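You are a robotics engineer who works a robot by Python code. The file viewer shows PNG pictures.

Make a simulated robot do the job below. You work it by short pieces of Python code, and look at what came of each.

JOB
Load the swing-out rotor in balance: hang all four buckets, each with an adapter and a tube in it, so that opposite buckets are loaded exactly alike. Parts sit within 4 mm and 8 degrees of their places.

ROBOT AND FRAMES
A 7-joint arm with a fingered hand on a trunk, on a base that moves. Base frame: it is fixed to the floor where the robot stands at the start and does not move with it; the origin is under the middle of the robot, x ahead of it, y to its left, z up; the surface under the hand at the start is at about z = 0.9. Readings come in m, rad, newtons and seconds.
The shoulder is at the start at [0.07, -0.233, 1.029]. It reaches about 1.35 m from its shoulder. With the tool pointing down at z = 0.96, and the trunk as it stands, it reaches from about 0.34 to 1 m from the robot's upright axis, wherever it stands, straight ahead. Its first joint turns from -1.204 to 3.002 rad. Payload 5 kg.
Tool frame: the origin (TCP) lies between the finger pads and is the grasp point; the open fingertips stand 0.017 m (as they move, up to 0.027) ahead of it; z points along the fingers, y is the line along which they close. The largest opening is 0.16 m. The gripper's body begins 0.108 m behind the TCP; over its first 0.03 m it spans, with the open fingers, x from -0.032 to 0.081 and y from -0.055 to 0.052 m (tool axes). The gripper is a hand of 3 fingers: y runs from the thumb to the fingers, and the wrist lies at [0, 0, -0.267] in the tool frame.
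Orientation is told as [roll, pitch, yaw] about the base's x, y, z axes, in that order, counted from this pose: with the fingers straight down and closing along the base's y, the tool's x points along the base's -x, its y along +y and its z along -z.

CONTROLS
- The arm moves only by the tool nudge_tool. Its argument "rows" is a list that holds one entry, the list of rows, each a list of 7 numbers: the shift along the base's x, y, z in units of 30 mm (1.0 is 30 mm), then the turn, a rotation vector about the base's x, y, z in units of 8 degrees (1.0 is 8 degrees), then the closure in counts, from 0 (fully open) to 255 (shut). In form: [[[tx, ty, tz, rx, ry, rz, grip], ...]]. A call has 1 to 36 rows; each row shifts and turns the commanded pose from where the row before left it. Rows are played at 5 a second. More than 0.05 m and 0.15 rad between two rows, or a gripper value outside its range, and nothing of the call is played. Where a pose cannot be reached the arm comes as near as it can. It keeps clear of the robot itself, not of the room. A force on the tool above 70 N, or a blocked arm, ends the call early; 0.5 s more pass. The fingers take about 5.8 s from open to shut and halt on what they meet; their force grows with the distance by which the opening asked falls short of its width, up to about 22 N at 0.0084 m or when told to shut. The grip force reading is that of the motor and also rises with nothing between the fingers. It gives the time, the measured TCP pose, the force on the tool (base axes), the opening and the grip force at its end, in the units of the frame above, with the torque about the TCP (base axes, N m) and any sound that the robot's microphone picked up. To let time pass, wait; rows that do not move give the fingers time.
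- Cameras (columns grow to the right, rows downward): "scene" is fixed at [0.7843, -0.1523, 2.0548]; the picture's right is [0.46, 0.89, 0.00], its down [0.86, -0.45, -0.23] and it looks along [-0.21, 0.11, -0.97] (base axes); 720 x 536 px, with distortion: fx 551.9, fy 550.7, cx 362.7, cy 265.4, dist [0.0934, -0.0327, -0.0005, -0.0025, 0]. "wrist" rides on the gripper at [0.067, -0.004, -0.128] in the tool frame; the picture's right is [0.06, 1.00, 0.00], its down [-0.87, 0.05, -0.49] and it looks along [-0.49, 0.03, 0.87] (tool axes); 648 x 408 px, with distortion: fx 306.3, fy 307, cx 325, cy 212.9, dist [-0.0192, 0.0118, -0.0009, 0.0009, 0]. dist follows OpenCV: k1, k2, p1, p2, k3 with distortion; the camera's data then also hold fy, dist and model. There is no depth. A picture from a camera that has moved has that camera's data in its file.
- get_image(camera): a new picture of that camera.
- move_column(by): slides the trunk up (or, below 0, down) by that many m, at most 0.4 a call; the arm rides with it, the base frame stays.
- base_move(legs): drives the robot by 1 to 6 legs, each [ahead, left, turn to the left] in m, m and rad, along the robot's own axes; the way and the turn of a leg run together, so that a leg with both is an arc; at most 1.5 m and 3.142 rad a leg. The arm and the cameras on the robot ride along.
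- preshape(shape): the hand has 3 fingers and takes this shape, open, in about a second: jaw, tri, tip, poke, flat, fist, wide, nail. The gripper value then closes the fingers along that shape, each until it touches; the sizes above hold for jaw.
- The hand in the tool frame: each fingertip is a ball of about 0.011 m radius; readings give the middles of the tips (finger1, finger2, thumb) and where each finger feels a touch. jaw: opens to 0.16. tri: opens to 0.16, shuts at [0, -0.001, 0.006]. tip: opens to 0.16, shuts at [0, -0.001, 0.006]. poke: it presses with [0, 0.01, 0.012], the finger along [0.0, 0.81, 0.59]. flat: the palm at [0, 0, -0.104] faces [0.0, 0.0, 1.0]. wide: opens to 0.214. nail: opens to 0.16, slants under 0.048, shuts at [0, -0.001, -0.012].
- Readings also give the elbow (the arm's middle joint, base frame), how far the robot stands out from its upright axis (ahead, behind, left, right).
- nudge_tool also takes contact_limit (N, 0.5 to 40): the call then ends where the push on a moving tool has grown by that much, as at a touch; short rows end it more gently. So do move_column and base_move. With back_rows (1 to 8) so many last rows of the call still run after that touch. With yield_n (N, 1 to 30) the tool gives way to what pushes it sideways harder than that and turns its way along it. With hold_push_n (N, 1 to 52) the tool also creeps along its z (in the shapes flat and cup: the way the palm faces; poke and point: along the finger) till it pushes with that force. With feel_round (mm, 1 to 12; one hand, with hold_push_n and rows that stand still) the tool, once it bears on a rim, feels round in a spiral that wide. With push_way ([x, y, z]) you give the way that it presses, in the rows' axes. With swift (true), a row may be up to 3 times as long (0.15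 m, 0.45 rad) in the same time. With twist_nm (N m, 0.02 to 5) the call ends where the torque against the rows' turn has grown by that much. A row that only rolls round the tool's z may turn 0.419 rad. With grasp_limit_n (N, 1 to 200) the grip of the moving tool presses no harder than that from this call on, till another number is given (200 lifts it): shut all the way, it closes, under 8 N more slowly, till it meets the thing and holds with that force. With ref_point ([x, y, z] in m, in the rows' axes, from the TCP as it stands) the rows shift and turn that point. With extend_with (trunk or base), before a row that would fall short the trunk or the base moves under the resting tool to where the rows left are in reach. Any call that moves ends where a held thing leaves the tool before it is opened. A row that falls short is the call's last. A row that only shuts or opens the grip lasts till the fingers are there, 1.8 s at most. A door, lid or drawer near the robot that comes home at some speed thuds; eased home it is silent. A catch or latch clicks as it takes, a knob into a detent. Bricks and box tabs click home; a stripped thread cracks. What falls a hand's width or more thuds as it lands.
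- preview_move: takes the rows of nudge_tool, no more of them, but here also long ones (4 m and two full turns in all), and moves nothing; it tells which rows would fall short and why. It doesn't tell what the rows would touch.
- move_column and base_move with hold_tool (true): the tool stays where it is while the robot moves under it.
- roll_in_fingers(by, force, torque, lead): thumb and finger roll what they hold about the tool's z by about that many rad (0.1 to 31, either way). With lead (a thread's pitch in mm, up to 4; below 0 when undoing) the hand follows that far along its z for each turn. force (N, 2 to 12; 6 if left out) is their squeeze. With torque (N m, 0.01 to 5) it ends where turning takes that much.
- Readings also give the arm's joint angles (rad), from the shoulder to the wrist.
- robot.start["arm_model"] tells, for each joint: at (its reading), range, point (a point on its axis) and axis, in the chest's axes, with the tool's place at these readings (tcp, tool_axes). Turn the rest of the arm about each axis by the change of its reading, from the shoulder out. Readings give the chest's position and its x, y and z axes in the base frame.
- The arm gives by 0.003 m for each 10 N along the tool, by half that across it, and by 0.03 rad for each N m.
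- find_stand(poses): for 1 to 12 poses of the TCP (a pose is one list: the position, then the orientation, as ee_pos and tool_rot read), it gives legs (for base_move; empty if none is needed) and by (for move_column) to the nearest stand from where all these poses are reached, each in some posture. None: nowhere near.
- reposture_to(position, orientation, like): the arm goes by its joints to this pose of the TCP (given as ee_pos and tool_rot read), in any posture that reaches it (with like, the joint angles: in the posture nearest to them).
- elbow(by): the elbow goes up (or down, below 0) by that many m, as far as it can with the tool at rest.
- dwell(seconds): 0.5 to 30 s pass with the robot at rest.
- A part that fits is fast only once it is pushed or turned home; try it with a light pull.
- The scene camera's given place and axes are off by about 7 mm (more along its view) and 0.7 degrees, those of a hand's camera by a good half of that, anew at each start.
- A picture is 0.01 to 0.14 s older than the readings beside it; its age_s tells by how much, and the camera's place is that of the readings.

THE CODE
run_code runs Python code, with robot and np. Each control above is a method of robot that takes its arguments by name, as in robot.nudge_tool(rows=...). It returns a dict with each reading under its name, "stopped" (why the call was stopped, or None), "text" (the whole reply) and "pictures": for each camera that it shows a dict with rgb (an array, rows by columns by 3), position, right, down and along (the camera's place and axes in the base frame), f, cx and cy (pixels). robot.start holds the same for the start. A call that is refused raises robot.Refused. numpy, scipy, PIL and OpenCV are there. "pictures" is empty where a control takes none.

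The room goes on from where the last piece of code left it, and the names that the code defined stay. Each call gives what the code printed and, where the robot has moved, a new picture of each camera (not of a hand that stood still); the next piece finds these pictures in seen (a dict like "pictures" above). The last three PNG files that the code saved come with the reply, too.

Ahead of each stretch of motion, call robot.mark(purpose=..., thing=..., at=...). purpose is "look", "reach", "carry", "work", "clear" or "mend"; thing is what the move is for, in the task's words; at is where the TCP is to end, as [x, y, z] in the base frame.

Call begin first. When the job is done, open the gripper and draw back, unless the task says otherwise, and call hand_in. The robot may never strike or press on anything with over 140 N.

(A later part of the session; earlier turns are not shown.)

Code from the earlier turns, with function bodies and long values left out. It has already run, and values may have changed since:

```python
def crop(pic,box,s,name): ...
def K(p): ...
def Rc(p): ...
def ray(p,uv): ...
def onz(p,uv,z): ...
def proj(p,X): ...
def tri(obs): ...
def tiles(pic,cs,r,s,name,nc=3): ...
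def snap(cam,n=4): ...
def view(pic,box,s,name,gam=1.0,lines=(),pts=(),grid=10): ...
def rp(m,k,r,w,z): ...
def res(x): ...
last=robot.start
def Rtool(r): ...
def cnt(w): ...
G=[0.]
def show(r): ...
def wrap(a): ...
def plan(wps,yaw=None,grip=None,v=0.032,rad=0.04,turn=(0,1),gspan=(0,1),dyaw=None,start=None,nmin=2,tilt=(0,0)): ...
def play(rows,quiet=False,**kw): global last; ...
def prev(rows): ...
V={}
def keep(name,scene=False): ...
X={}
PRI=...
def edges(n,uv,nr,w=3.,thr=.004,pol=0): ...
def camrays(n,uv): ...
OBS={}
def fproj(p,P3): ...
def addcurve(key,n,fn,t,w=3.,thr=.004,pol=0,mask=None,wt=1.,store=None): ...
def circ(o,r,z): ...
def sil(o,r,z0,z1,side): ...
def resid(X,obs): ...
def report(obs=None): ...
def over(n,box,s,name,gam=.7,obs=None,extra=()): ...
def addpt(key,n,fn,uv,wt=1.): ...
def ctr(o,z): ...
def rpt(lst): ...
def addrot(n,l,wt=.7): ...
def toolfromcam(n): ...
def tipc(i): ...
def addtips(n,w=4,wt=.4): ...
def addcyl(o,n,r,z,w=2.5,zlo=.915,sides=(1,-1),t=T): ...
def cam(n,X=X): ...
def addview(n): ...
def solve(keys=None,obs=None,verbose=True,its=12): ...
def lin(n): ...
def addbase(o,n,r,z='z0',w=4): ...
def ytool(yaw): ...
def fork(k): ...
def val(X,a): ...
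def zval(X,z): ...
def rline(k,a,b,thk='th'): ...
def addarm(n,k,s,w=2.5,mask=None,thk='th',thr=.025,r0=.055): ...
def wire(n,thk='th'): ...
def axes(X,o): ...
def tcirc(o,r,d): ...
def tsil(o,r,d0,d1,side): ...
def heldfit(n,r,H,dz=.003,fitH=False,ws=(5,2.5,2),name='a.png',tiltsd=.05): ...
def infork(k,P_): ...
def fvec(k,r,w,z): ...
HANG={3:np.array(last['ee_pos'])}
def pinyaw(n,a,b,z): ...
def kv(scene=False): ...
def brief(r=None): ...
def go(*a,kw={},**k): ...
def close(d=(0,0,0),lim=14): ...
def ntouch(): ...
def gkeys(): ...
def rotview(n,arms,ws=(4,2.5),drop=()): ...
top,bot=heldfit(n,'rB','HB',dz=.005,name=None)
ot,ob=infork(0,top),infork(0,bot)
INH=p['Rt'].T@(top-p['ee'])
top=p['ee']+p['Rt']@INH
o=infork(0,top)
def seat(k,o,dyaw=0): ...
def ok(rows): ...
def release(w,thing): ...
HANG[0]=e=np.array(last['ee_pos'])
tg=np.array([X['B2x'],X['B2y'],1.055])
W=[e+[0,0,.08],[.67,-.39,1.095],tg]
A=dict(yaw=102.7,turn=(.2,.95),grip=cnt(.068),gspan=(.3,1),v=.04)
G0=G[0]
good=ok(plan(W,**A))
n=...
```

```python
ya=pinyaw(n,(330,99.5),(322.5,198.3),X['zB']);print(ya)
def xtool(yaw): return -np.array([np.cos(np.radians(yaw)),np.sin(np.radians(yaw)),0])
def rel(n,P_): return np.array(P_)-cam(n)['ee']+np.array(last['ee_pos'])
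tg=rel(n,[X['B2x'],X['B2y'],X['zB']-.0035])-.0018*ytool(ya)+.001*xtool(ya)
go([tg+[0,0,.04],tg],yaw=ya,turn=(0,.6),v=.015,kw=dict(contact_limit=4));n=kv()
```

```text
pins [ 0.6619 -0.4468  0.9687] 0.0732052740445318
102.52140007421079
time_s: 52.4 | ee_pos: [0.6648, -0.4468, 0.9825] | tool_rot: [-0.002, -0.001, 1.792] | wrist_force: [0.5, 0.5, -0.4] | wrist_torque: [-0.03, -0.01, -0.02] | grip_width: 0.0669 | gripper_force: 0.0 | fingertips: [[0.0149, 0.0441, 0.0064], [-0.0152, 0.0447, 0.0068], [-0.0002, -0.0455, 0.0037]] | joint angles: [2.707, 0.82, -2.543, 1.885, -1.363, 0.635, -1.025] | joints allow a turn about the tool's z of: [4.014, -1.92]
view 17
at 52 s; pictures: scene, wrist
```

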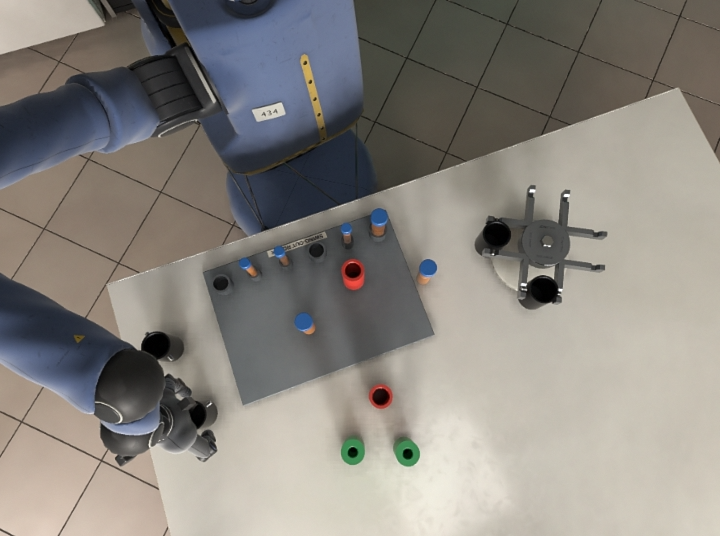

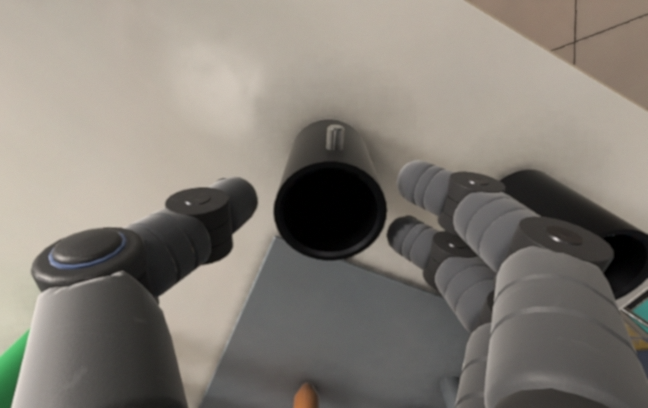

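```python
close();assert .042<last['grip_width']<.049 and ntouch()==3
k=1;c,ya=fork(k);e=np.array(last['ee_pos']);tg=c-.002*ytool(ya)+.0015*xtool(ya)
W=[e+[0,0,.06],e+[.01,.07,.16],[tg[0],tg[1]-.05,1.14],[tg[0],tg[1],1.115]];A=dict(yaw=ya,turn=(.2,.95),v=.038,rad=.06)
assert ok(plan(W,**A))
robot.mark(purpose='carry',thing='third bucket',at=[tg[0],tg[1],1.023])
go(W,**A);n=kv(True)
rotview(n,[(k,-1),(k-1,1),(k+2,1)],drop=['arm31hi'])
top,bot=heldfit(n,'rB','HB',dz=.004);ot,ob=infork(k,top),infork(k,bot);print(ot,ob)
over(n,(0,0,648,408),2,'b.png',extra=wire(n))
```

```text
time_s: 54.0 | ee_pos: [0.6647, -0.4468, 0.9822] | tool_rot: [-0.002, -0.001, 1.792] | wrist_force: [-0.5, 0.7, -0.1] | mean force: [-0.11, 0.05, 0.08] | wrist_torque: [-0.02, 0.05, 0.01] | grip_width: 0.0471 | gripper_force: 14.2 | fingertips: [[0.0153, 0.0331, 0.0058], [-0.0156, 0.0341, 0.0058], [0.0004, -0.034, 0.0037]] | touch: [[0.0116, 0.0256, 0.0058], [-0.0124, 0.026, 0.006], [-0.0011, -0.0245, 0.0041]] | joint angles: [2.707, 0.82, -2.543, 1.885, -1.363, 0.634, -1.025] | joints allow a turn about the tool's z of: [4.014, -1.92]
would fall short: row 25, 26, 27, 28, 29, 30, 31 (row 25: the arm would meet the robot's body; short by 0.017 m and 0.017 rad; the last pose is in reach with the trunk moved by 0.25 m; with extend_with the robot looks for a place from which the rows are in reach)
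fingertips at the last pose, as now bent (base frame): [[0.736, 0.334, 1.11], [0.712, 0.351, 1.109], [0.764, 0.397, 1.111]]
Traceback (most recent call last):
  File "code29", line 5, in <module>
    assert ok(plan(W,**A))
           ~~^^^^^^^^^^^^^
AssertionError
at 54 s; pictures: scene, wrist
```

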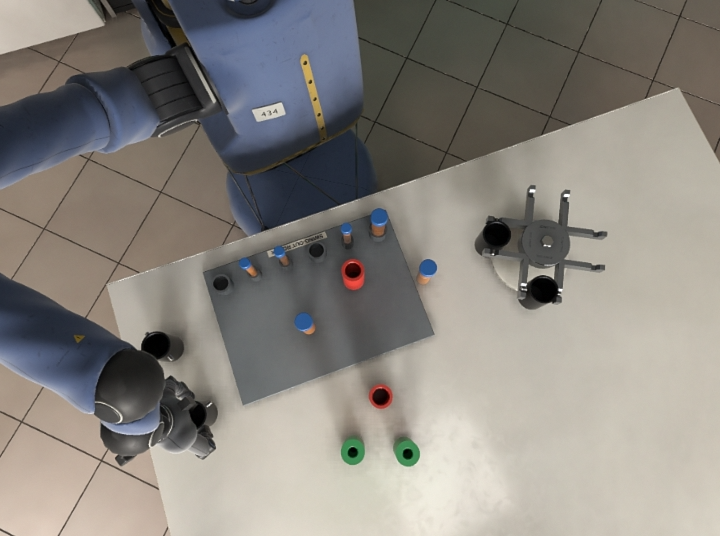

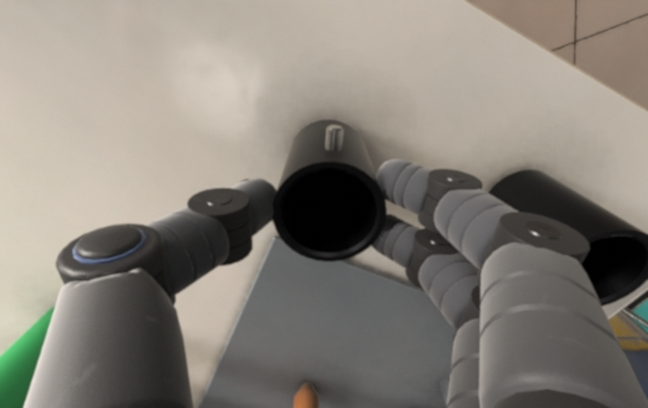

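```python
def pv(pts,h):
    cur=np.array(last['ee_pos']);y=np.degrees(last['tool_rot'][2]);rows=[]
    for q,yy in pts:
        q=np.array(q,float)-[0,0,h];rows.append([*((q-cur)/.03),0,0,(yy-y)/8,255]);cur=q;y=yy
    return robot.preview_move(rows=[rows])['text'].split('\n')[0]
c1,_=fork(1);c2,_=fork(2)
for h in(0,.1,.15,.2,.25,.3,.35):
    print(h,pv([((e[0],e[1],max(1.14,e[2]+h)),103),((.7,0,1.14),120),((c1[0],c1[1],1.14),144),((c1[0],c1[1],1.02),144),((c1[0],c1[1],1.18),144),((.513,-.457,1.1),198),((.513,-.457,.98),198),((.513,-.457,1.14),198),((c2[0],c2[1],1.14),234),((c2[0],c2[1],1.02),234),((c2[0],c2[1],1.18),234)],h))
print(robot.find_stand(poses=[[*c1[:2],1.02,0,0,2.5],[*c1[:2],1.18,0,0,2.5],[*c2[:2],1.02,0,0,-2.2],[*c2[:2],1.18,0,0,-2.2],[.513,-.457,.98,0,0,.3],[.905,-.128,.99,0,0,0],[.453,-.24,1.02,0,0,0]]))
```

```text
0 would fall short: row 1, 3, 4, 5, 6, 7, 8, 9, 11 (row 1: joint 3, 5 at its end (1 is at the shoulder); short by 0.057 m and 0.0 rad; the last pose is in reach with the trunk moved by 0.1 m; with extend_with the robot looks for a place from which the rows are in reach)
0.1 would fall short: row 3, 4, 5, 6, 7, 8, 9 (row 3: the arm would meet the robot's body; short by 0.076 m and 0.087 rad; another posture of the arm reaches the last pose; with extend_with the robot looks for a place from which the rows are in reach)
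0.15 would fall short: row 3, 4, 5, 6, 7, 8 (row 3: the arm would meet the robot's body; short by 0.058 m and 0.07 rad; another posture of the arm reaches the last pose; with extend_with the robot looks for a place from which the rows are in reach)
0.2 would fall short: row 3, 5, 6, 8 (row 3: the arm would meet the robot's body; short by 0.044 m and 0.052 rad; another posture of the arm reaches the last pose; with extend_with the robot looks for a place from which the rows are in reach)
0.25 would fall short: row 3, 5 (row 3: the arm would meet the robot's body; short by 0.029 m and 0.035 rad; another posture of the arm reaches the last pose; with extend_with the robot looks for a place from which the rows are in reach)
0.3 would fall short: row 3 (row 3: the arm would meet the robot's body; short by 0.02 m and 0.017 rad; another posture of the arm reaches the last pose; with extend_with the robot looks for a place from which the rows are in reach)
0.35 would fall short: row 3 (row 3: the arm would meet the robot's body; short by 0.011 m and 0.017 rad; another posture of the arm reaches the last pose; with extend_with the robot looks for a place from which the rows are in reach)
{'stopped': None, 'text': 'legs: [[0.075, 0.15, 0.0]]\nby: 0.0', 'legs': [[0.075, 0.15, 0.0]], 'by': 0.0, 'pictures': {}}
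at 54 s; pictures: scene, wrist
```

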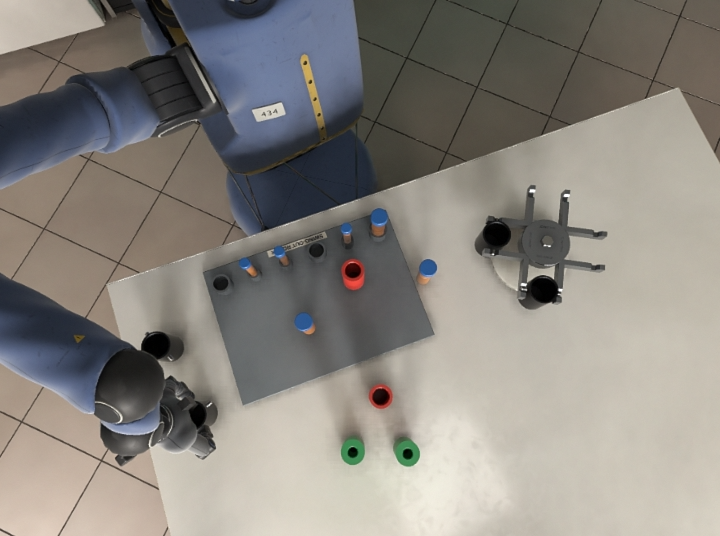

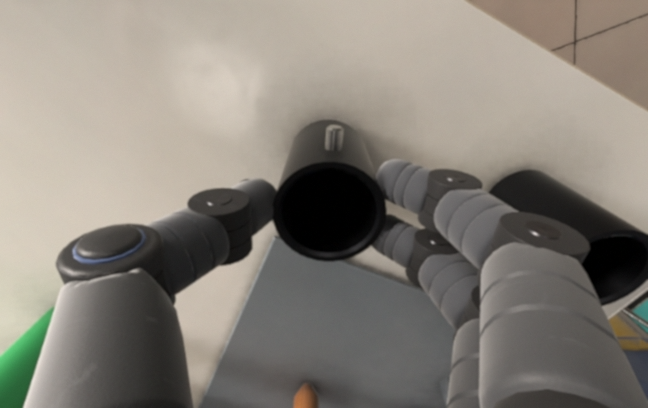

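```python
def pv(pts,h,dy,dx=0):
    cur=np.array(last['ee_pos']);y=np.degrees(last['tool_rot'][2]);rows=[]
    for q,yy in pts:
        q=np.array(q,float)-[dx,dy,h];rows.append([*((q-cur)/.03),0,0,(yy-y)/8,255]);cur=q;y=yy
    return robot.preview_move(rows=[rows])['text'].split('\n')[0][:130]
c3,_=fork(3);c0,_=fork(0)
for h in(.16,.22,.3):
  for dy in(.12,.18,.24):
    print(h,dy,pv([((c1[0],c1[1],1.14),144),((c1[0],c1[1],1.02),144),((c1[0],c1[1],1.2),144),((.513,-.457,1.1),198),((.513,-.457,.98),198),((.513,-.457,1.14),198),((c2[0],c2[1],1.14),234),((c2[0],c2[1],1.02),234),((c2[0],c2[1],1.2),234)],h,dy))
    print('     ',pv([((.905,-.128,1.14),90),((.905,-.128,.99),90),((c1[0],c1[1],1.2),90),((.453,-.24,1.2),90),((.453,-.24,1.02),90),((c2[0],c2[1],1.2),90),((.48,-.03,1.2),90),((.48,-.03,1.02),90)],h,dy))
```

```text
0.16 0.12 would fall short: row 4, 5, 6, 7 (row 4: joint 3, 5 at its end (1 is at the shoulder); short by 0.127 m and 0.14 rad; another post
      would fall short: row 4 (row 4: joint 1, 5 at its end (1 is at the shoulder); short by 0.019 m and 0.0 rad; another posture of the
0.16 0.18 would fall short: row 4, 5, 6, 7 (row 4: joint 3, 5 at its end (1 is at the shoulder); short by 0.183 m and 0.192 rad; another pos
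      would fall short: row 4, 5 (row 4: joint 1, 5 at its end (1 is at the shoulder); short by 0.067 m and 0.0 rad; another posture of 
0.16 0.24 would fall short: row 4, 5, 6, 7 (row 4: joint 3, 5 at its end (1 is at the shoulder); short by 0.239 m and 0.262 rad; another pos
      would fall short: row 4, 5 (row 4: joint 1, 5 at its end (1 is at the shoulder); short by 0.113 m and 0.0 rad; another posture of 
0.22 0.12 would fall short: row 4, 5, 6, 7 (row 4: joint 3, 5 at its end (1 is at the shoulder); short by 0.109 m and 0.122 rad; another pos
      would fall short: row 5, 6 (row 5: joint 3, 4 at its end (1 is at the shoulder); short by 0.024 m and 0.0 rad; another posture of 
0.22 0.18 would fall short: row 4, 5, 6, 7 (row 4: joint 3, 5 at its end (1 is at the shoulder); short by 0.163 m and 0.175 rad; another pos
      would fall short: row 4, 5 (row 4: joint 1, 5 at its end (1 is at the shoulder); short by 0.032 m and 0.0 rad; another posture of 
0.22 0.24 would fall short: row 4, 5, 6, 7 (row 4: joint 3, 5 at its end (1 is at the shoulder); short by 0.217 m and 0.244 rad; another pos
      would fall short: row 4, 5 (row 4: joint 1, 5 at its end (1 is at the shoulder); short by 0.079 m and 0.0 rad; another posture of 
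0.3 0.12 would fall short: row 4, 5, 6, 7 (row 4: joint 3, 5 at its end (1 is at the shoulder); short by 0.081 m and 0.087 rad; another pos
      would fall short: row 5, 6 (row 5: joint 3, 4 at its end (1 is at the shoulder); short by 0.102 m and 0.0 rad; another posture of 
0.3 0.18 would fall short: row 4, 5, 6, 7 (row 4: joint 3, 5 at its end (1 is at the shoulder); short by 0.134 m and 0.14 rad; another post
      every row is in reach
0.3 0.24 would fall short: row 4, 5, 6, 7 (row 4: joint 3, 5 at its end (1 is at the shoulder); short by 0.185 m and 0.209 rad; another pos
      would fall short: row 4, 5 (row 4: joint 3, 5 at its end (1 is at the shoulder); short by 0.053 m and 0.0 rad; another posture of
at 54 s; pictures: scene, wrist
```

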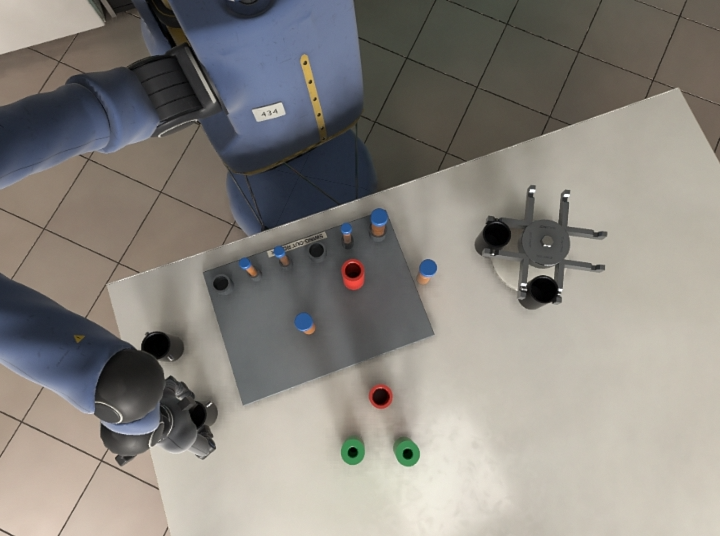

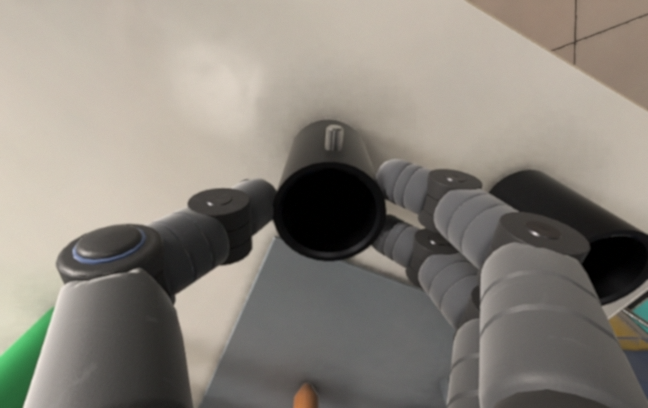

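```python
import time,re
def pv2(pts,h,dx,dy,step=.12):
    cur=np.array(last['ee_pos']);y=np.degrees(last['tool_rot'][2]);rows=[];idx=[]
    for j,(q,yy) in enumerate(pts):
        q=np.array(q,float)-[dx,dy,h];m=max(1,int(round(np.linalg.norm(q-cur)/step)))
        rows+=[[*((q-cur)/.03/m),0,0,(yy-y)/8/m,255]]*m;idx+=[j]*m;cur=q;y=yy
    t=robot.preview_move(rows=[rows])['text'].split('\n')[0]
    if t.startswith('every'): return 'OK'
    r=[int(a) for a in re.findall(r'\d+',t.split('(')[0])]
    return str(sorted({idx[i-1] for i in r}))+t[t.index('('):][:45]
t0=time.time()
for h in(.16,.25,.33,.4):
  for dx,dy in((0,0),(-.1,0),(-.1,.06),(-.18,0),(-.18,.06)):
    a=pv2([((c1[0],c1[1],1.14),144),((c1[0],c1[1],1.02),144),((c1[0],c1[1],1.1),144),((.513,-.457,1.09),198),((.513,-.457,.98),198),((.52,-.42,1.14),198),((c2[0],c2[1],1.14),234),((c2[0],c2[1],1.02),234),((c2[0],c2[1],1.19),234)],h,dx,dy)
    b=pv2([((.905,-.128,1.14),90),((.905,-.128,.99),90),((c1[0],c1[1],1.19),90),((.453,-.24,1.17),90),((.453,-.24,1.02),90),((c2[0],c2[1],1.19),90),((.48,-.03,1.17),90),((.48,-.03,1.02),90)],h,dx,dy)
    print(h,dx,dy,a,'|',b,flush=True)
    if time.time()-t0>100: break
print(time.time()-t0)
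```

```text
0.16 0 0 [0, 1, 2, 3, 4](row 7: the arm would meet the robot's body;  | [2, 3, 4, 5](row 9: the arm would meet the robot's body; 
0.16 -0.1 0 [0, 1, 2, 3, 6, 8](row 7: the arm would meet the robot's body;  | [2, 3, 5](row 9: the arm would meet the robot's body; 
0.16 -0.1 0.06 [0, 1, 2, 3](row 6: the arm would meet the robot's body;  | [2, 3](row 10: the arm would meet the robot's body;
0.16 -0.18 0 [0, 1, 2, 3, 6, 7, 8](row 6: the arm would meet the robot's body;  | [0, 1, 2, 3, 5, 6](row 4: joint 3, 5 at its end (1 is at the sh
0.16 -0.18 0.06 [0, 1, 2, 3, 8](row 7: the arm would meet the robot's body;  | [0, 1, 2, 3, 5](row 4: joint 3, 5 at its end (1 is at the sh
0.25 0 0 [0](row 7: the arm would meet the robot's body;  | [2, 4, 5](row 9: the arm would meet the robot's body; 
0.25 -0.1 0 [0, 1, 2](row 7: the arm would meet the robot's body;  | [2, 3](row 10: the arm would meet the robot's body;
0.25 -0.1 0.06 [0](row 7: the arm would meet the robot's body;  | [2](row 10: the arm would meet the robot's body;
0.25 -0.18 0 [0, 1, 2, 3, 6, 8](row 7: the arm would meet the robot's body;  | [0, 1, 2, 3, 5](row 4: joint 3 at its end (1 is at the shoul
0.25 -0.18 0.06 [0, 1, 2, 3](row 7: the arm would meet the robot's body;  | [0, 1, 2, 3](row 4: joint 3, 5 at its end (1 is at the sh
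0.33 0 0 [0](row 7: the arm would meet the robot's body;  | [3, 4, 5](row 16: joint 3, 4 at its end (1 is at the s
0.33 -0.1 0 [0, 1, 2](row 7: the arm would meet the robot's body;  | [2, 3](row 10: the arm would meet the robot's body;
0.33 -0.1 0.06 OK | OK
0.33 -0.18 0 [0, 1, 2, 3](row 7: the arm would meet the robot's body;  | [0, 1, 2, 3, 5](row 5: joint 3 at its end (1 is at the shoul
0.33 -0.18 0.06 [0, 1, 2](row 7: the arm would meet the robot's body;  | [0, 1, 2, 3](row 4: joint 3 at its end (1 is at the shoul
0.4 0 0 OK | [3, 4](row 16: joint 3, 4 at its end (1 is at the s
0.4 -0.1 0 [0, 1, 2](row 7: the arm would meet the robot's body;  | [2](row 10: the arm would meet the robot's body;
0.4 -0.1 0.06 OK | OK
0.4 -0.18 0 [0, 1, 2, 3](row 7: the arm would meet the robot's body;  | [0, 1, 2, 3](row 5: joint 3 at its end (1 is at the shoul
0.4 -0.18 0.06 [0, 1, 2](row 7: the arm would meet the robot's body;  | [1, 2](row 6: joint 3 at its end (1 is at the shoul
15.033444881439209
at 54 s; pictures: scene, wrist
```

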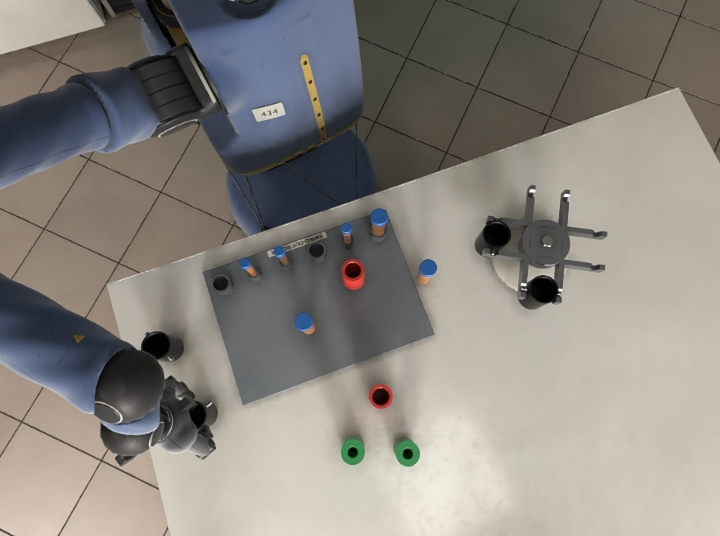

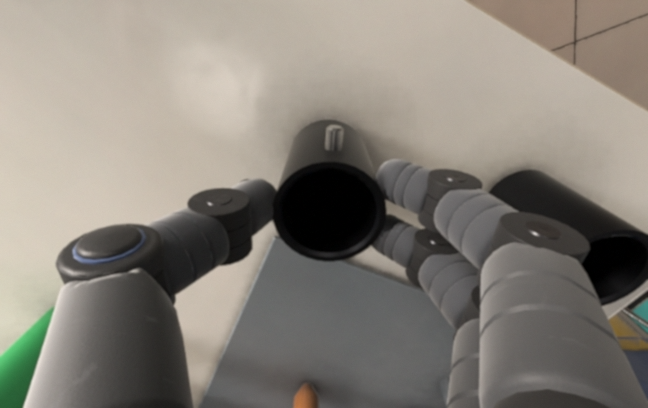

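```python
k=1;c,ya=fork(k);tg=c-.002*ytool(ya)+.0015*xtool(ya)
robot.mark(purpose='carry',thing='third bucket',at=[tg[0],tg[1],1.023])
last=robot.move_column(by=.16);brief()
last=robot.move_column(by=.24,hold_tool=True);print(last['text'])
W=[[tg[0],tg[1]-.04,1.14],[tg[0],tg[1],1.115]];A=dict(yaw=ya,turn=(.05,.9),v=.036,rad=.05)
print(ok(plan(W,**A)))
```

```text
time_s: 56.6 | ee_pos: [0.6645, -0.4475, 1.1402] | tool_rot: [-0.002, -0.001, 1.792] | wrist_force: [-0.5, 0.3, -2.1] | wrist_torque: [-0.01, -0.01, 0.01] | grip_width: 0.0462 | gripper_force: 14.0 | fingertips: [[0.0153, 0.0331, 0.0058], [-0.0146, 0.0329, 0.006], [-0.0005, -0.0356, 0.0043]] | touch: [[0.0122, 0.0253, 0.0052], [-0.0126, 0.0241, 0.0048], [-0.001, -0.0251, 0.0034]] | joint angles: [2.714, 0.815, -2.555, 1.888, -1.351, 0.639, -1.019]
time_s: 60.5
ee_pos: [0.6647, -0.4484, 1.1413]
tool_rot: [-0.003, 0.003, 1.785]
wrist_force: [0.1, -1.0, -0.9]
wrist_torque: [0.03, -0.01, -0.01]
grip_width: 0.0462
gripper_force: 14.1
shape: jaw
fingertips: [[0.0153, 0.0331, 0.0058], [-0.0146, 0.0329, 0.006], [-0.0005, -0.0356, 0.0043]]
touch: [[0.0123, 0.0251, 0.0064], [-0.0126, 0.0253, 0.0061], [-0.0011, -0.025, 0.004]]
joint angles: [2.396, 0.93, -2.56, 2.012, -1.133, 0.286, -0.873]
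elbow: [0.3339, -0.6689, 1.6673]
trunk travel left (down, up): [-0.819, 0.121]
robot x, y, heading: [-0.0011, -0.001, -0.001]
stands out: [0.75, 0.28, 0.28, 0.782]
chest position: [0.005, -0.0083, 1.4282]
chest axes: [[1.0, 0.0, -0.0038], [0.0, 1.0, 0.0052], [0.0038, -0.0052, 1.0]]
True
at 61 s; pictures: scene, wrist
```

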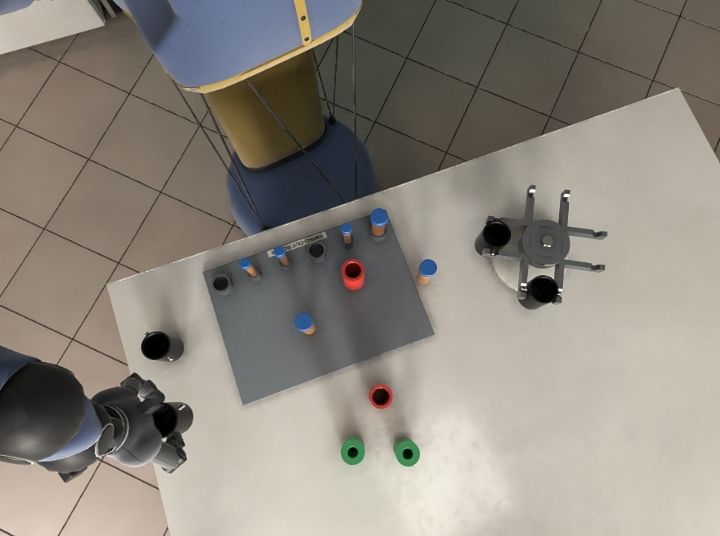

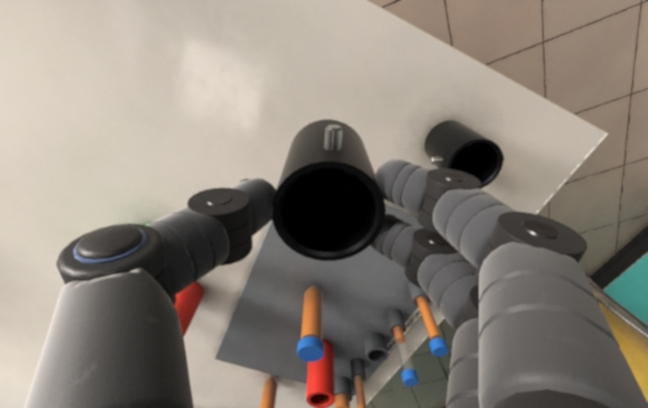

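```python
nT=kv(True);view(V[nT],(250,275,460,408),7,'c.png',.9,grid=20)
go(W,**A);n=kv(True)
rotview(n,[(k,-1),(k-1,1)])
top,bot=heldfit(n,'rB','HB',dz=.003);ot,ob=infork(k,top),infork(k,bot);print(ot,ob)
over(n,(280,0,648,280),3,'b.png',extra=wire(n))
```

```text
view 18
time_s: 67.5 | ee_pos: [0.7445, 0.3695, 1.1152] | tool_rot: [0.001, 0.003, 2.506] | wrist_force: [0.4, 0.3, -1.1] | wrist_torque: [0.01, 0.01, 0.0] | grip_width: 0.0457 | gripper_force: 13.8 | fingertips: [[0.0153, 0.0331, 0.0058], [-0.0146, 0.0329, 0.006], [-0.0005, -0.0356, 0.0043]] | touch: [[0.0123, 0.0252, 0.0054], [-0.0131, 0.0247, 0.0054], [-0.002, -0.0246, 0.0048]] | joint angles: [1.951, -0.349, -2.059, 1.182, -1.115, 0.555, -0.935] | joints allow a turn about the tool's z of: [4.014, -0.175]
view 19
view corr [ 0.1  0.7 -0.1  0.5 -0.1  0.2] {'cx': 0.6852, 'cy': 0.2915, 'th': -0.6319, 'zt': 1.0155, 'wtx': -0.0007, 'wty': -0.0029, 'wtz': -0.003} [0.1, 0.16, 0.04, 0.13]
Hx 0.7443±0.1; Hy 0.3697±0.1; Hz 1.1184±0.2; Ha -0.0010±1.6; Hb 0.0011±1.9
top [0.7443 0.3697 1.1184] bottom [0.7442 0.3698 1.0364] in tool [-0.0008  0.001  -0.004 ] [-0.0009  0.0008  0.078 ]
[  3.1  -1.5 102.9] [ 3.2 -1.4 20.9]
at 68 s; pictures: scene, wrist, c.png, a.png, b.png
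```

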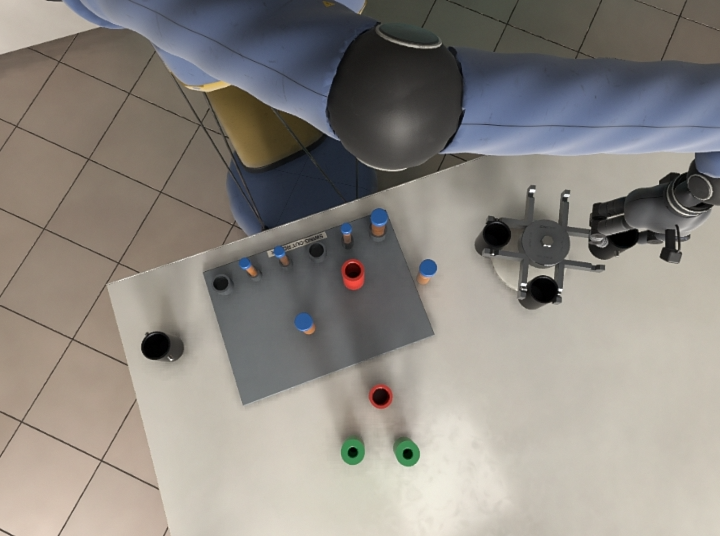

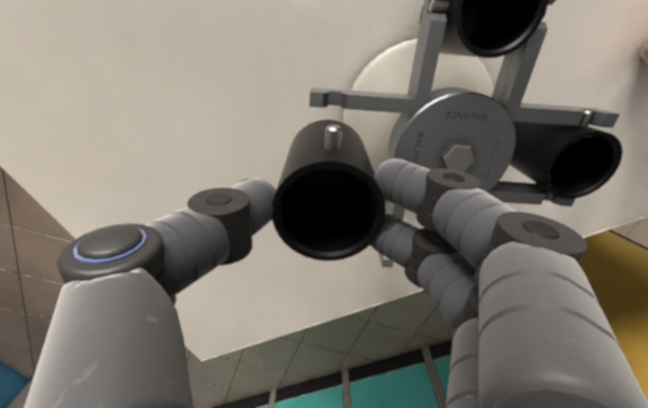

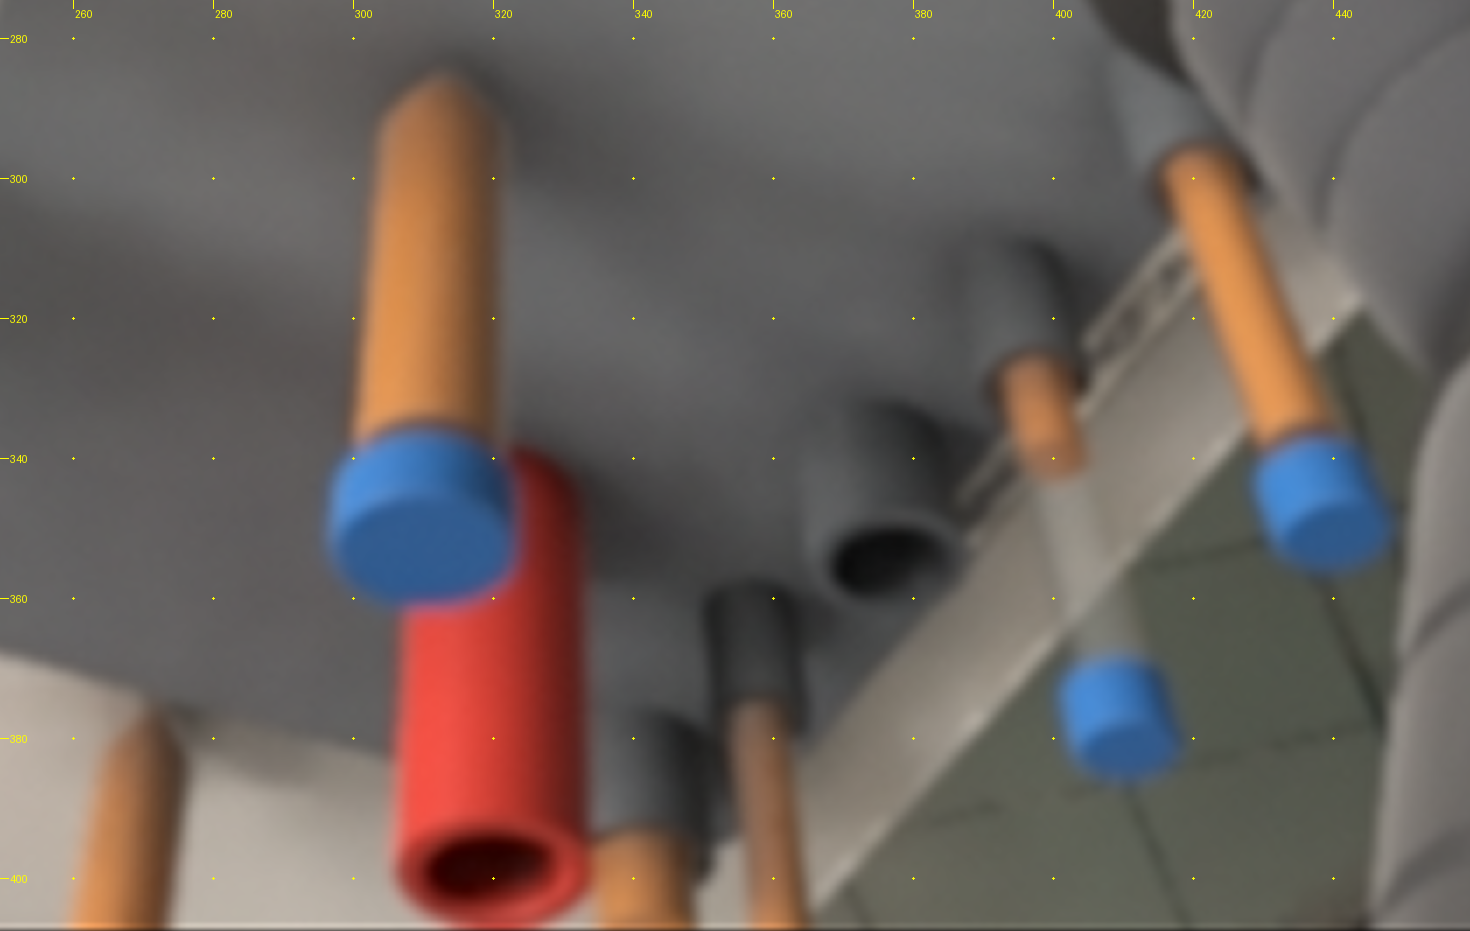

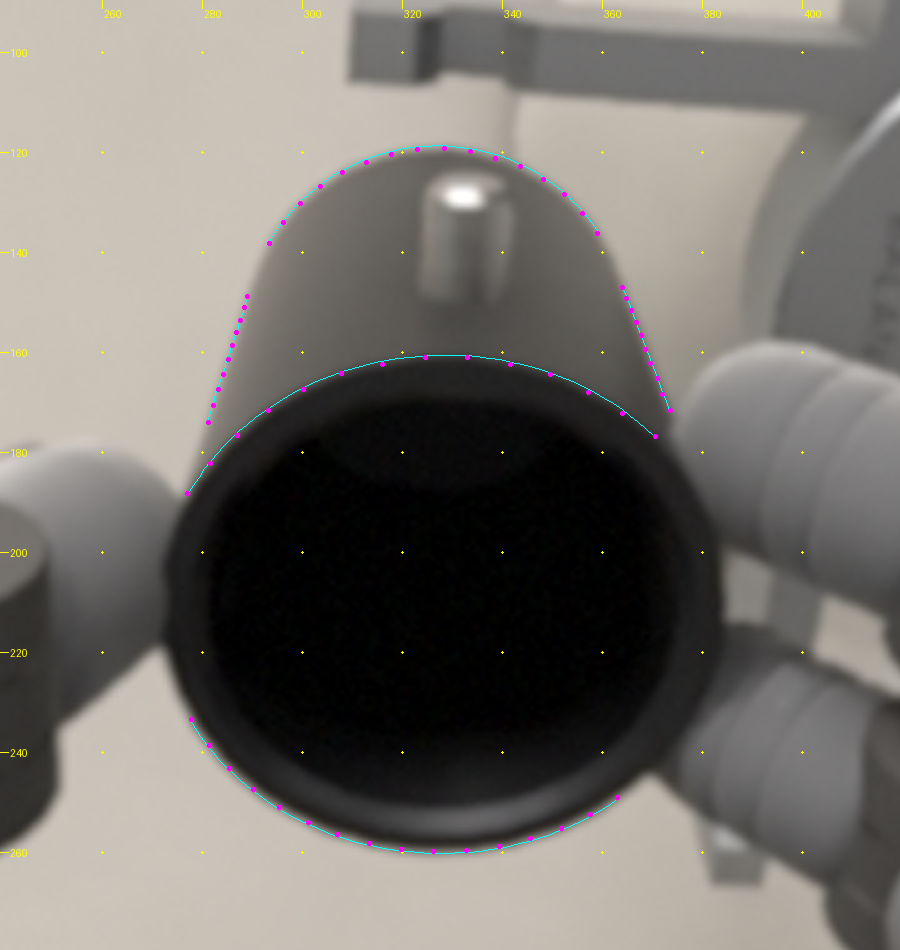

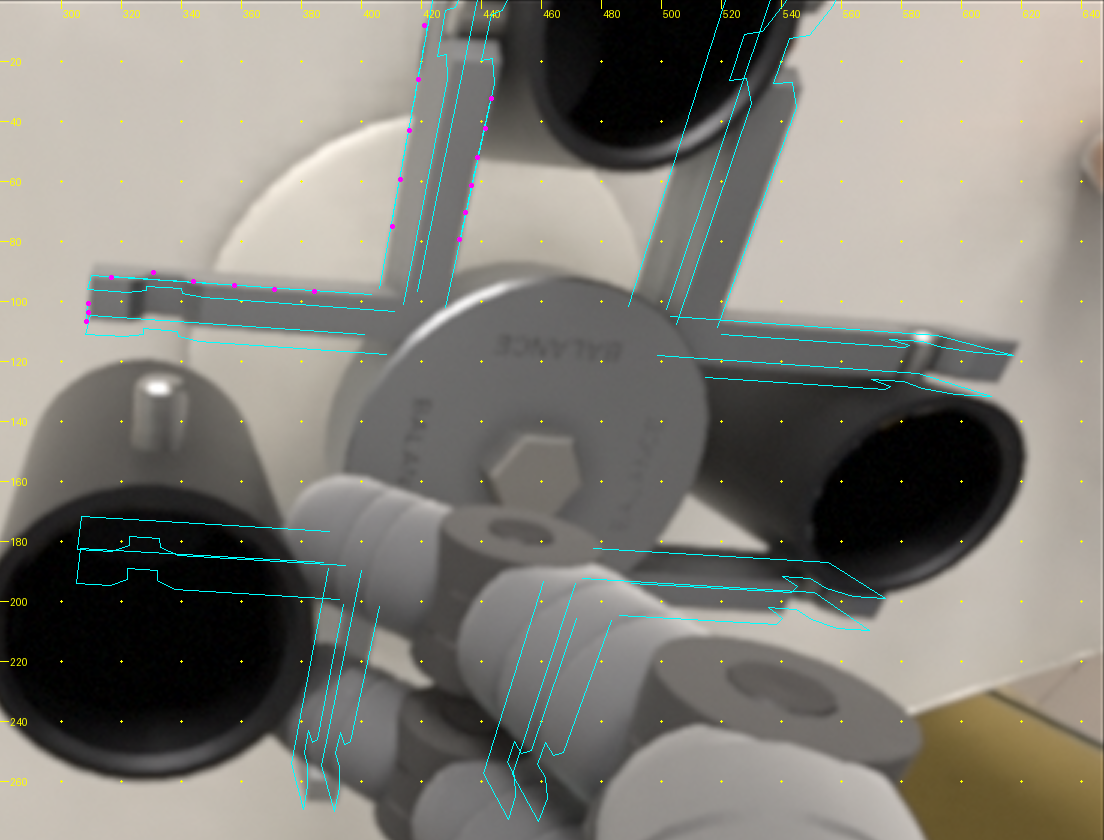

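```python
for kk in [kk for kk in OBS if kk[0]==n]: del OBS[kk]
for m in('10','12','13','16'):
    for i in range(6): PRI['v%s_%d'%(m,i)]=(0,.0012 if i<3 else .0025)
solve(gkeys(),its=9)
def scenecheck(sn):
    global OBS
    S=OBS;OBS={};keep_={k:X[k] for k in('cx','cy','th')}
    try:
        for k_ in range(4):
            for s_ in(1,-1): addarm(sn,k_,s_,1.5)
        solve(['cx','cy','th'],OBS)
    finally: OBS=S;X.update(keep_)
scenecheck('S3');scenecheck('S18');scenecheck('S19')
LOC={}
from scipy.ndimage import gaussian_filter
def coarse(n,curves,rng=.008,st=.0005):
    I=lin(n);gx=gaussian_filter(I,(1,1,0),order=(0,1,0));gy=gaussian_filter(I,(1,1,0),order=(1,0,0));p=cam(n)
    A_=np.concatenate([f(X,p,np.array(t)) for f,t in curves]);B_=np.concatenate([f(X,p,np.array(t)+1e-3) for f,t in curves])
    T_=fproj(p,B_)-fproj(p,A_);T_/=np.linalg.norm(T_,axis=1)[:,None];best=(-1,)
    for dx in np.arange(-rng,rng+1e-9,st):
        for dy in np.arange(-rng,rng+1e-9,st):
            u=np.round(fproj(p,A_+[dx,dy,0])).astype(int);u[:,0]=u[:,0].clip(0,I.shape[1]-1);u[:,1]=u[:,1].clip(0,I.shape[0]-1)
            g=np.linalg.norm(-gx[u[:,1],u[:,0]]*T_[:,1:2]+gy[u[:,1],u[:,0]]*T_[:,0:1],axis=1);s=np.sqrt(g).sum()
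            if s>best[0]: best=(s,dx,dy)
    return np.array(best[1:])
def armcurves(n,k,s,r0=.055):
    p=cam(n);a=X['th']+k*np.pi/2;d=p['position'][:2]-[X['cx'],X['cy']];cr=d@[np.cos(a),np.sin(a)];cw=d@[-np.sin(a),np.cos(a)]
    lo,hi=('w1','w2') if s>0 else ('-w2','-w1')
    zlo='b' if cw<val(X,lo) else 't';zhi='b' if cw>val(X,hi) else 't';ze='b' if cr>X['L'] else 't'
    C={f'arm{k}{s}{nm}':(rline(k,(r0,ww,z),(.108 if z=='b' else .083,ww,z)),np.linspace(0,1,8)) for nm,ww,z in(('lo',lo,zlo),('hi',hi,zhi))}
    for nm,ww,z in(('lo',lo,zlo),('hi',hi,zhi)):
        if z=='t': C[f'arm{k}{s}{nm}2']=(rline(k,(.106,ww,z),(.1115,ww,z)),np.linspace(0,1,3))
    C[f'arm{k}{s}e']=(rline(k,('L',lo,ze),('L',hi,ze)),np.linspace(.25,.75,4));return C
def locrot(n,arms,drop=(),init=None):
    ks=['v%s_%d'%(n,i) for i in range(6)]
    for i,kk in enumerate(ks):
        m=X['v%s_%d'%(init,i)] if init else 0.
        X[kk]=m;PRI[kk]=(m,(.001 if init else .003) if i<3 else (.0015 if init else .004))
    C={}
    for k_,s_ in arms: C.update(armcurves(n,k_%4,s_))
    for d in drop: C.pop(d,None)
    d=coarse(n,list(C.values()),rng=.003 if init else .008);X[ks[0]]-=d[0];X[ks[1]]-=d[1];O={}
    for w in(2.5,1.5):
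        for kk,(f,t) in C.items(): addcurve(kk,n,f,t,w=w,thr=.015,store=O)
        solve(ks,O,verbose=False,its=6)
    LOC[n]=O;print('view corr',np.round([1000*X[kk] for kk in ks],1),[round(float(np.median(abs(v))),2) for v in resid(X,O).values()])
locrot(n,[(k,-1),(k-1,1),(k-1,-1),(k+2,1)])
top,bot=heldfit(n,'rB','HB',dz=.003,name=None);ot,ob=infork(k,top),infork(k,bot);print(ot,ob,infork(k,onz(cam(n),(333.3,128),top[2]-.0183)))
over(n,(280,0,648,280),3,'b.png',obs=LOC[n],extra=wire(n))
```

```text
wtx -0.0006±0.4; wty -0.0028±0.4; wtz -0.0035±0.7; wrx 0.0034±1.2; wry 0.0040±1.2; wrz -0.0077±1.4; stx -0.0011±3.1; sty -0.0052±3.4; stz 0.0071±1.7; srx -0.0073±3.2; sry -0.0022±2.8; srz -0.0002±1.4; wb -0.2855±37.9; sb -0.0483±38.0; rtip 0.0102±0.3; B4x 0.8289±0.4; B4y -0.0125±0.4; R2x 0.7949±0.4; R2y -0.1245±0.4; G1x 0.8566±0.5; G1y -0.2145±0.6; G2x 0.9046±0.5; G2y -0.1281±0.5; rB 0.0268±0.1; rA 0.0217±0.1; zB 0.9859±0.7; zA 0.9963±0.8; cx 0.6848±0.5; cy 0.2923±0.5; th -0.6309±1.5; zt 1.0156±0.9; h 0.0242±0.2; L 0.1134±0.2; w1 0.0283±0.1; w2 0.0384±0.1; rc 0.0861±0.4; rn1 0.0908±0.8; rn2 0.0993±1.0; dn 0.0115±0.7; rth 0.0112±0.3; z0 0.9039±50.0; B5x 0.8615±0.5; B5y 0.0282±0.4; zB3 0.9939±1.5; zA1 1.0043±1.0; B1x 0.5135±1.0; B1y -0.4560±1.0; B2x 0.6625±0.8; B2y -0.4472±0.9; B3x 0.6520±0.5; B3y -0.0251±0.5; R1x 0.5594±0.7; R1y -0.0614±0.6; rL 0.0175±50.0; zL2 1.0250±50.0; L2x 0.6251±50.0; L2y 0.0666±50.0
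cx 0.6848±0.1; cy 0.2923±0.1; th -0.6318±1.4
cx 0.6847±0.2; cy 0.2923±0.1; th -0.6322±1.5
cx 0.6848±0.2; cy 0.2923±0.1; th -0.6320±1.5
view corr [-2.8  3.8  0.3  1.4  0.3  0.1] [0.13, 0.07, 0.08, 0.07, 0.11, 0.27, 0.06, 0.09, 0.08, 0.07, 0.02, 0.07]
Hx 0.7414±0.1; Hy 0.3725±0.1; Hz 1.1191±0.2; Ha -0.0008±1.6; Hb 0.0017±1.9
top [0.7414 0.3725 1.1191] bottom [0.7414 0.3726 1.0371] in tool [-0.0006  0.0012 -0.0043] [-0.0006  0.001   0.0777]
[  3.2   1.6 103.6] [ 3.3  1.7 21.6] [  3.2 -34.7  85.3]
at 68 s; pictures: b.png
```

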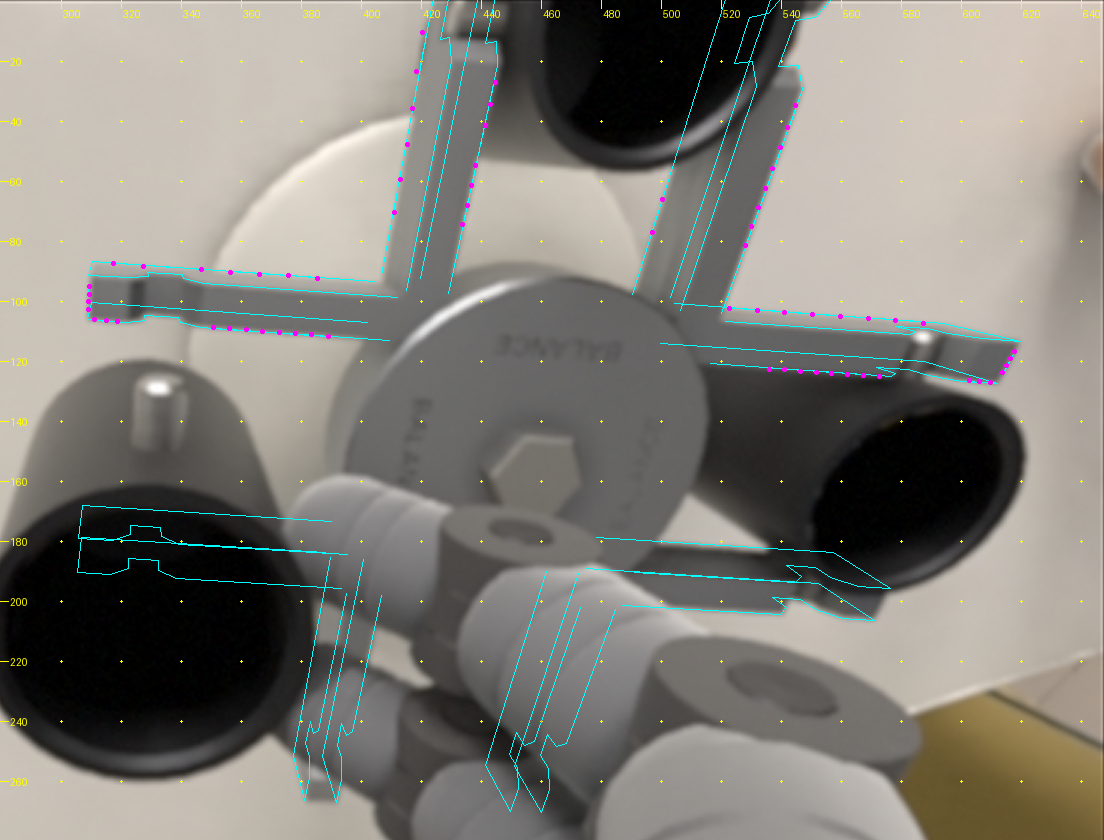

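```python
p=cam(n);INH=p['Rt'].T@(top-p['ee']);o=(ot+ob)/2;e=np.array(last['ee_pos']);n0=n
rows=plan([e+fvec(k,.2-o[0],-o[1],-12),e+fvec(k,.2-o[0],-o[1],-(ot[2]-24))],v=.012,rad=.005)
assert ok(rows)
r=play(np.r_[rows,[[0,0,0,0,0,0,255]]*2],quiet=True,contact_limit=3);brief();n=kv()
locrot(n,[(k,-1),(k-1,1),(k-1,-1),(k+2,1)],init=n0)
p=cam(n);top=p['ee']+p['Rt']@INH;o=infork(k,top);print(o,infork(k,onz(p,(333.3,128),top[2]-.0183)))
over(n,(280,0,648,280),3,'b.png',obs=LOC[n],extra=wire(n))
```

```text
time_s: 71.4 | ee_pos: [0.7444, 0.3674, 1.0374] | tool_rot: [0.001, 0.003, 2.506] | wrist_force: [0.9, 1.3, -2.4] | mean force: [0.17, 0.08, -1.45] | wrist_torque: [0.03, -0.02, -0.01] | grip_width: 0.0457 | gripper_force: 14.0 | fingertips: [[0.0153, 0.0331, 0.0058], [-0.0146, 0.0329, 0.006], [-0.0005, -0.0356, 0.0043]] | touch: [[0.0124, 0.0244, 0.0067], [-0.0131, 0.025, 0.0064], [-0.0013, -0.0249, 0.0041]] | joint angles: [1.827, -0.346, -2.063, 1.164, -1.121, 0.44, -0.955] | joints allow a turn about the tool's z of: [4.014, -0.524]
view 20
view corr [-0.3  1.7 -0.1  1.2  0.3 -0.1] [0.06, 0.07, 0.12, 0.03, 0.04, 0.07, 0.08, 0.09, 0.09, 0.08]
[-1.8 -0.7 24. ] [ -1.8 -37.    5.7]
at 71 s; pictures: scene, wrist, b.png
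```

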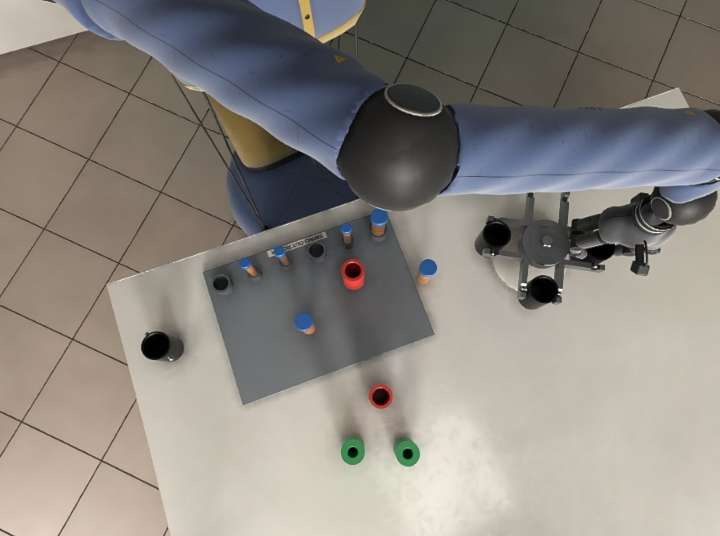

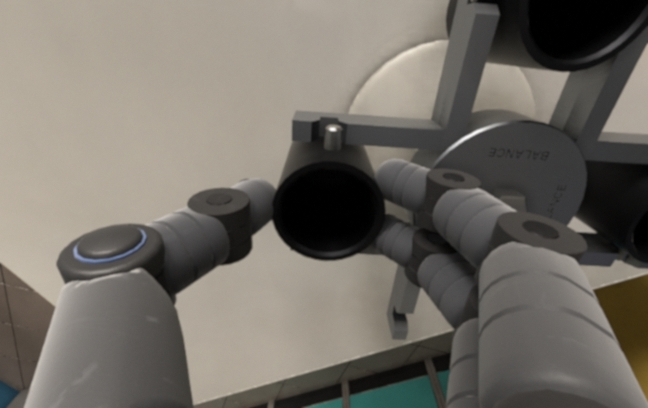

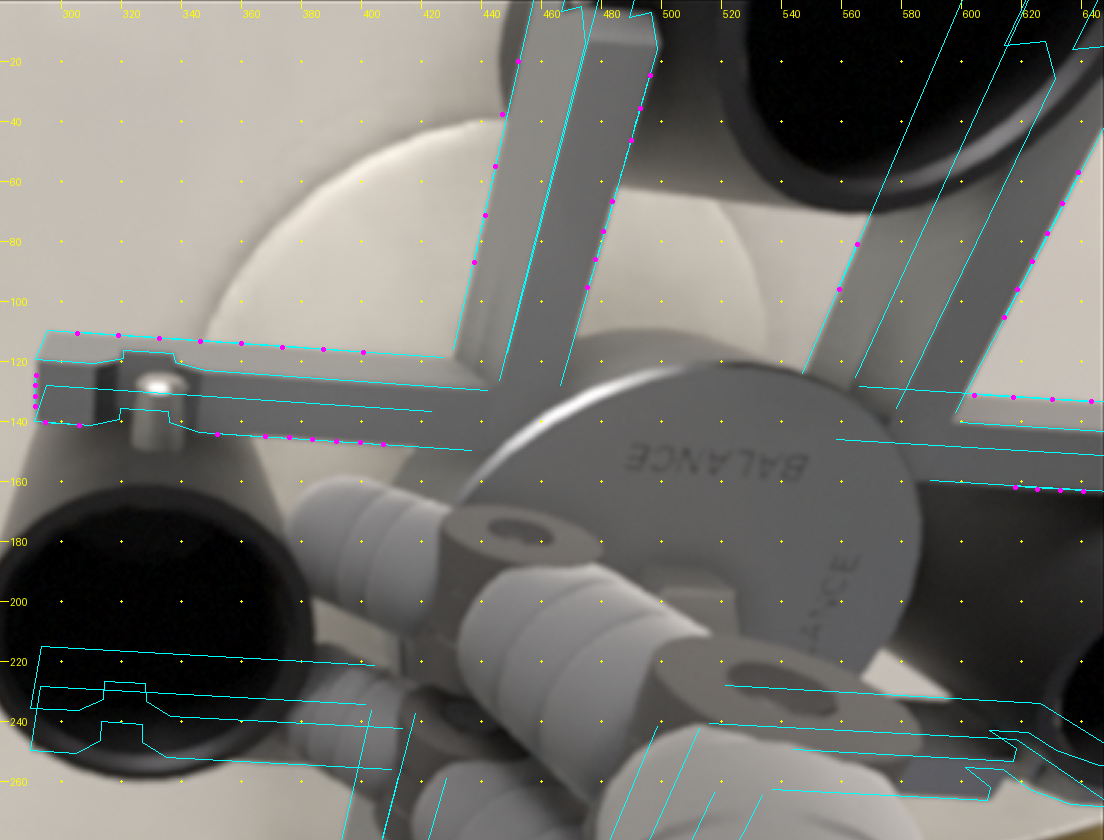

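```python
n0=n;n=seat(k,o)
locrot(n,[(k,-1),(k-1,1),(k-1,-1)],init=n0);p=cam(n);print(infork(k,p['ee']+p['Rt']@INH))
```

```text
time_s: 73.4 | ee_pos: [0.7433, 0.3693, 1.0246] | tool_rot: [0.001, 0.003, 2.506] | wrist_force: [-0.5, 0.6, -1.6] | wrist_torque: [0.0, 0.0, 0.04] | grip_width: 0.0457 | gripper_force: 13.5 | fingertips: [[0.0153, 0.0331, 0.0058], [-0.0146, 0.0329, 0.006], [-0.0005, -0.0356, 0.0043]] | touch: [[0.0123, 0.0253, 0.0062], [-0.0131, 0.0249, 0.006], [-0.0008, -0.0244, 0.0039]] | joint angles: [1.812, -0.354, -2.072, 1.152, -1.115, 0.431, -0.958] | joints allow a turn about the tool's z of: [4.189, -0.524] | stopped in row 7: the force on the tool changed by as much as was asked; the commanded pose now lies on the row's line, as far along as the tool got
view 21
[-0.7 -1.4 11.2]
view corr [-1.5  1.7  0.1  1.2  0.7 -0.3] [0.16, 0.12, 0.14, 0.02, 0.07, 0.05, 0.02]
[-0.2  0.7 11.4]
at 73 s; pictures: scene, wrist, a.png
```

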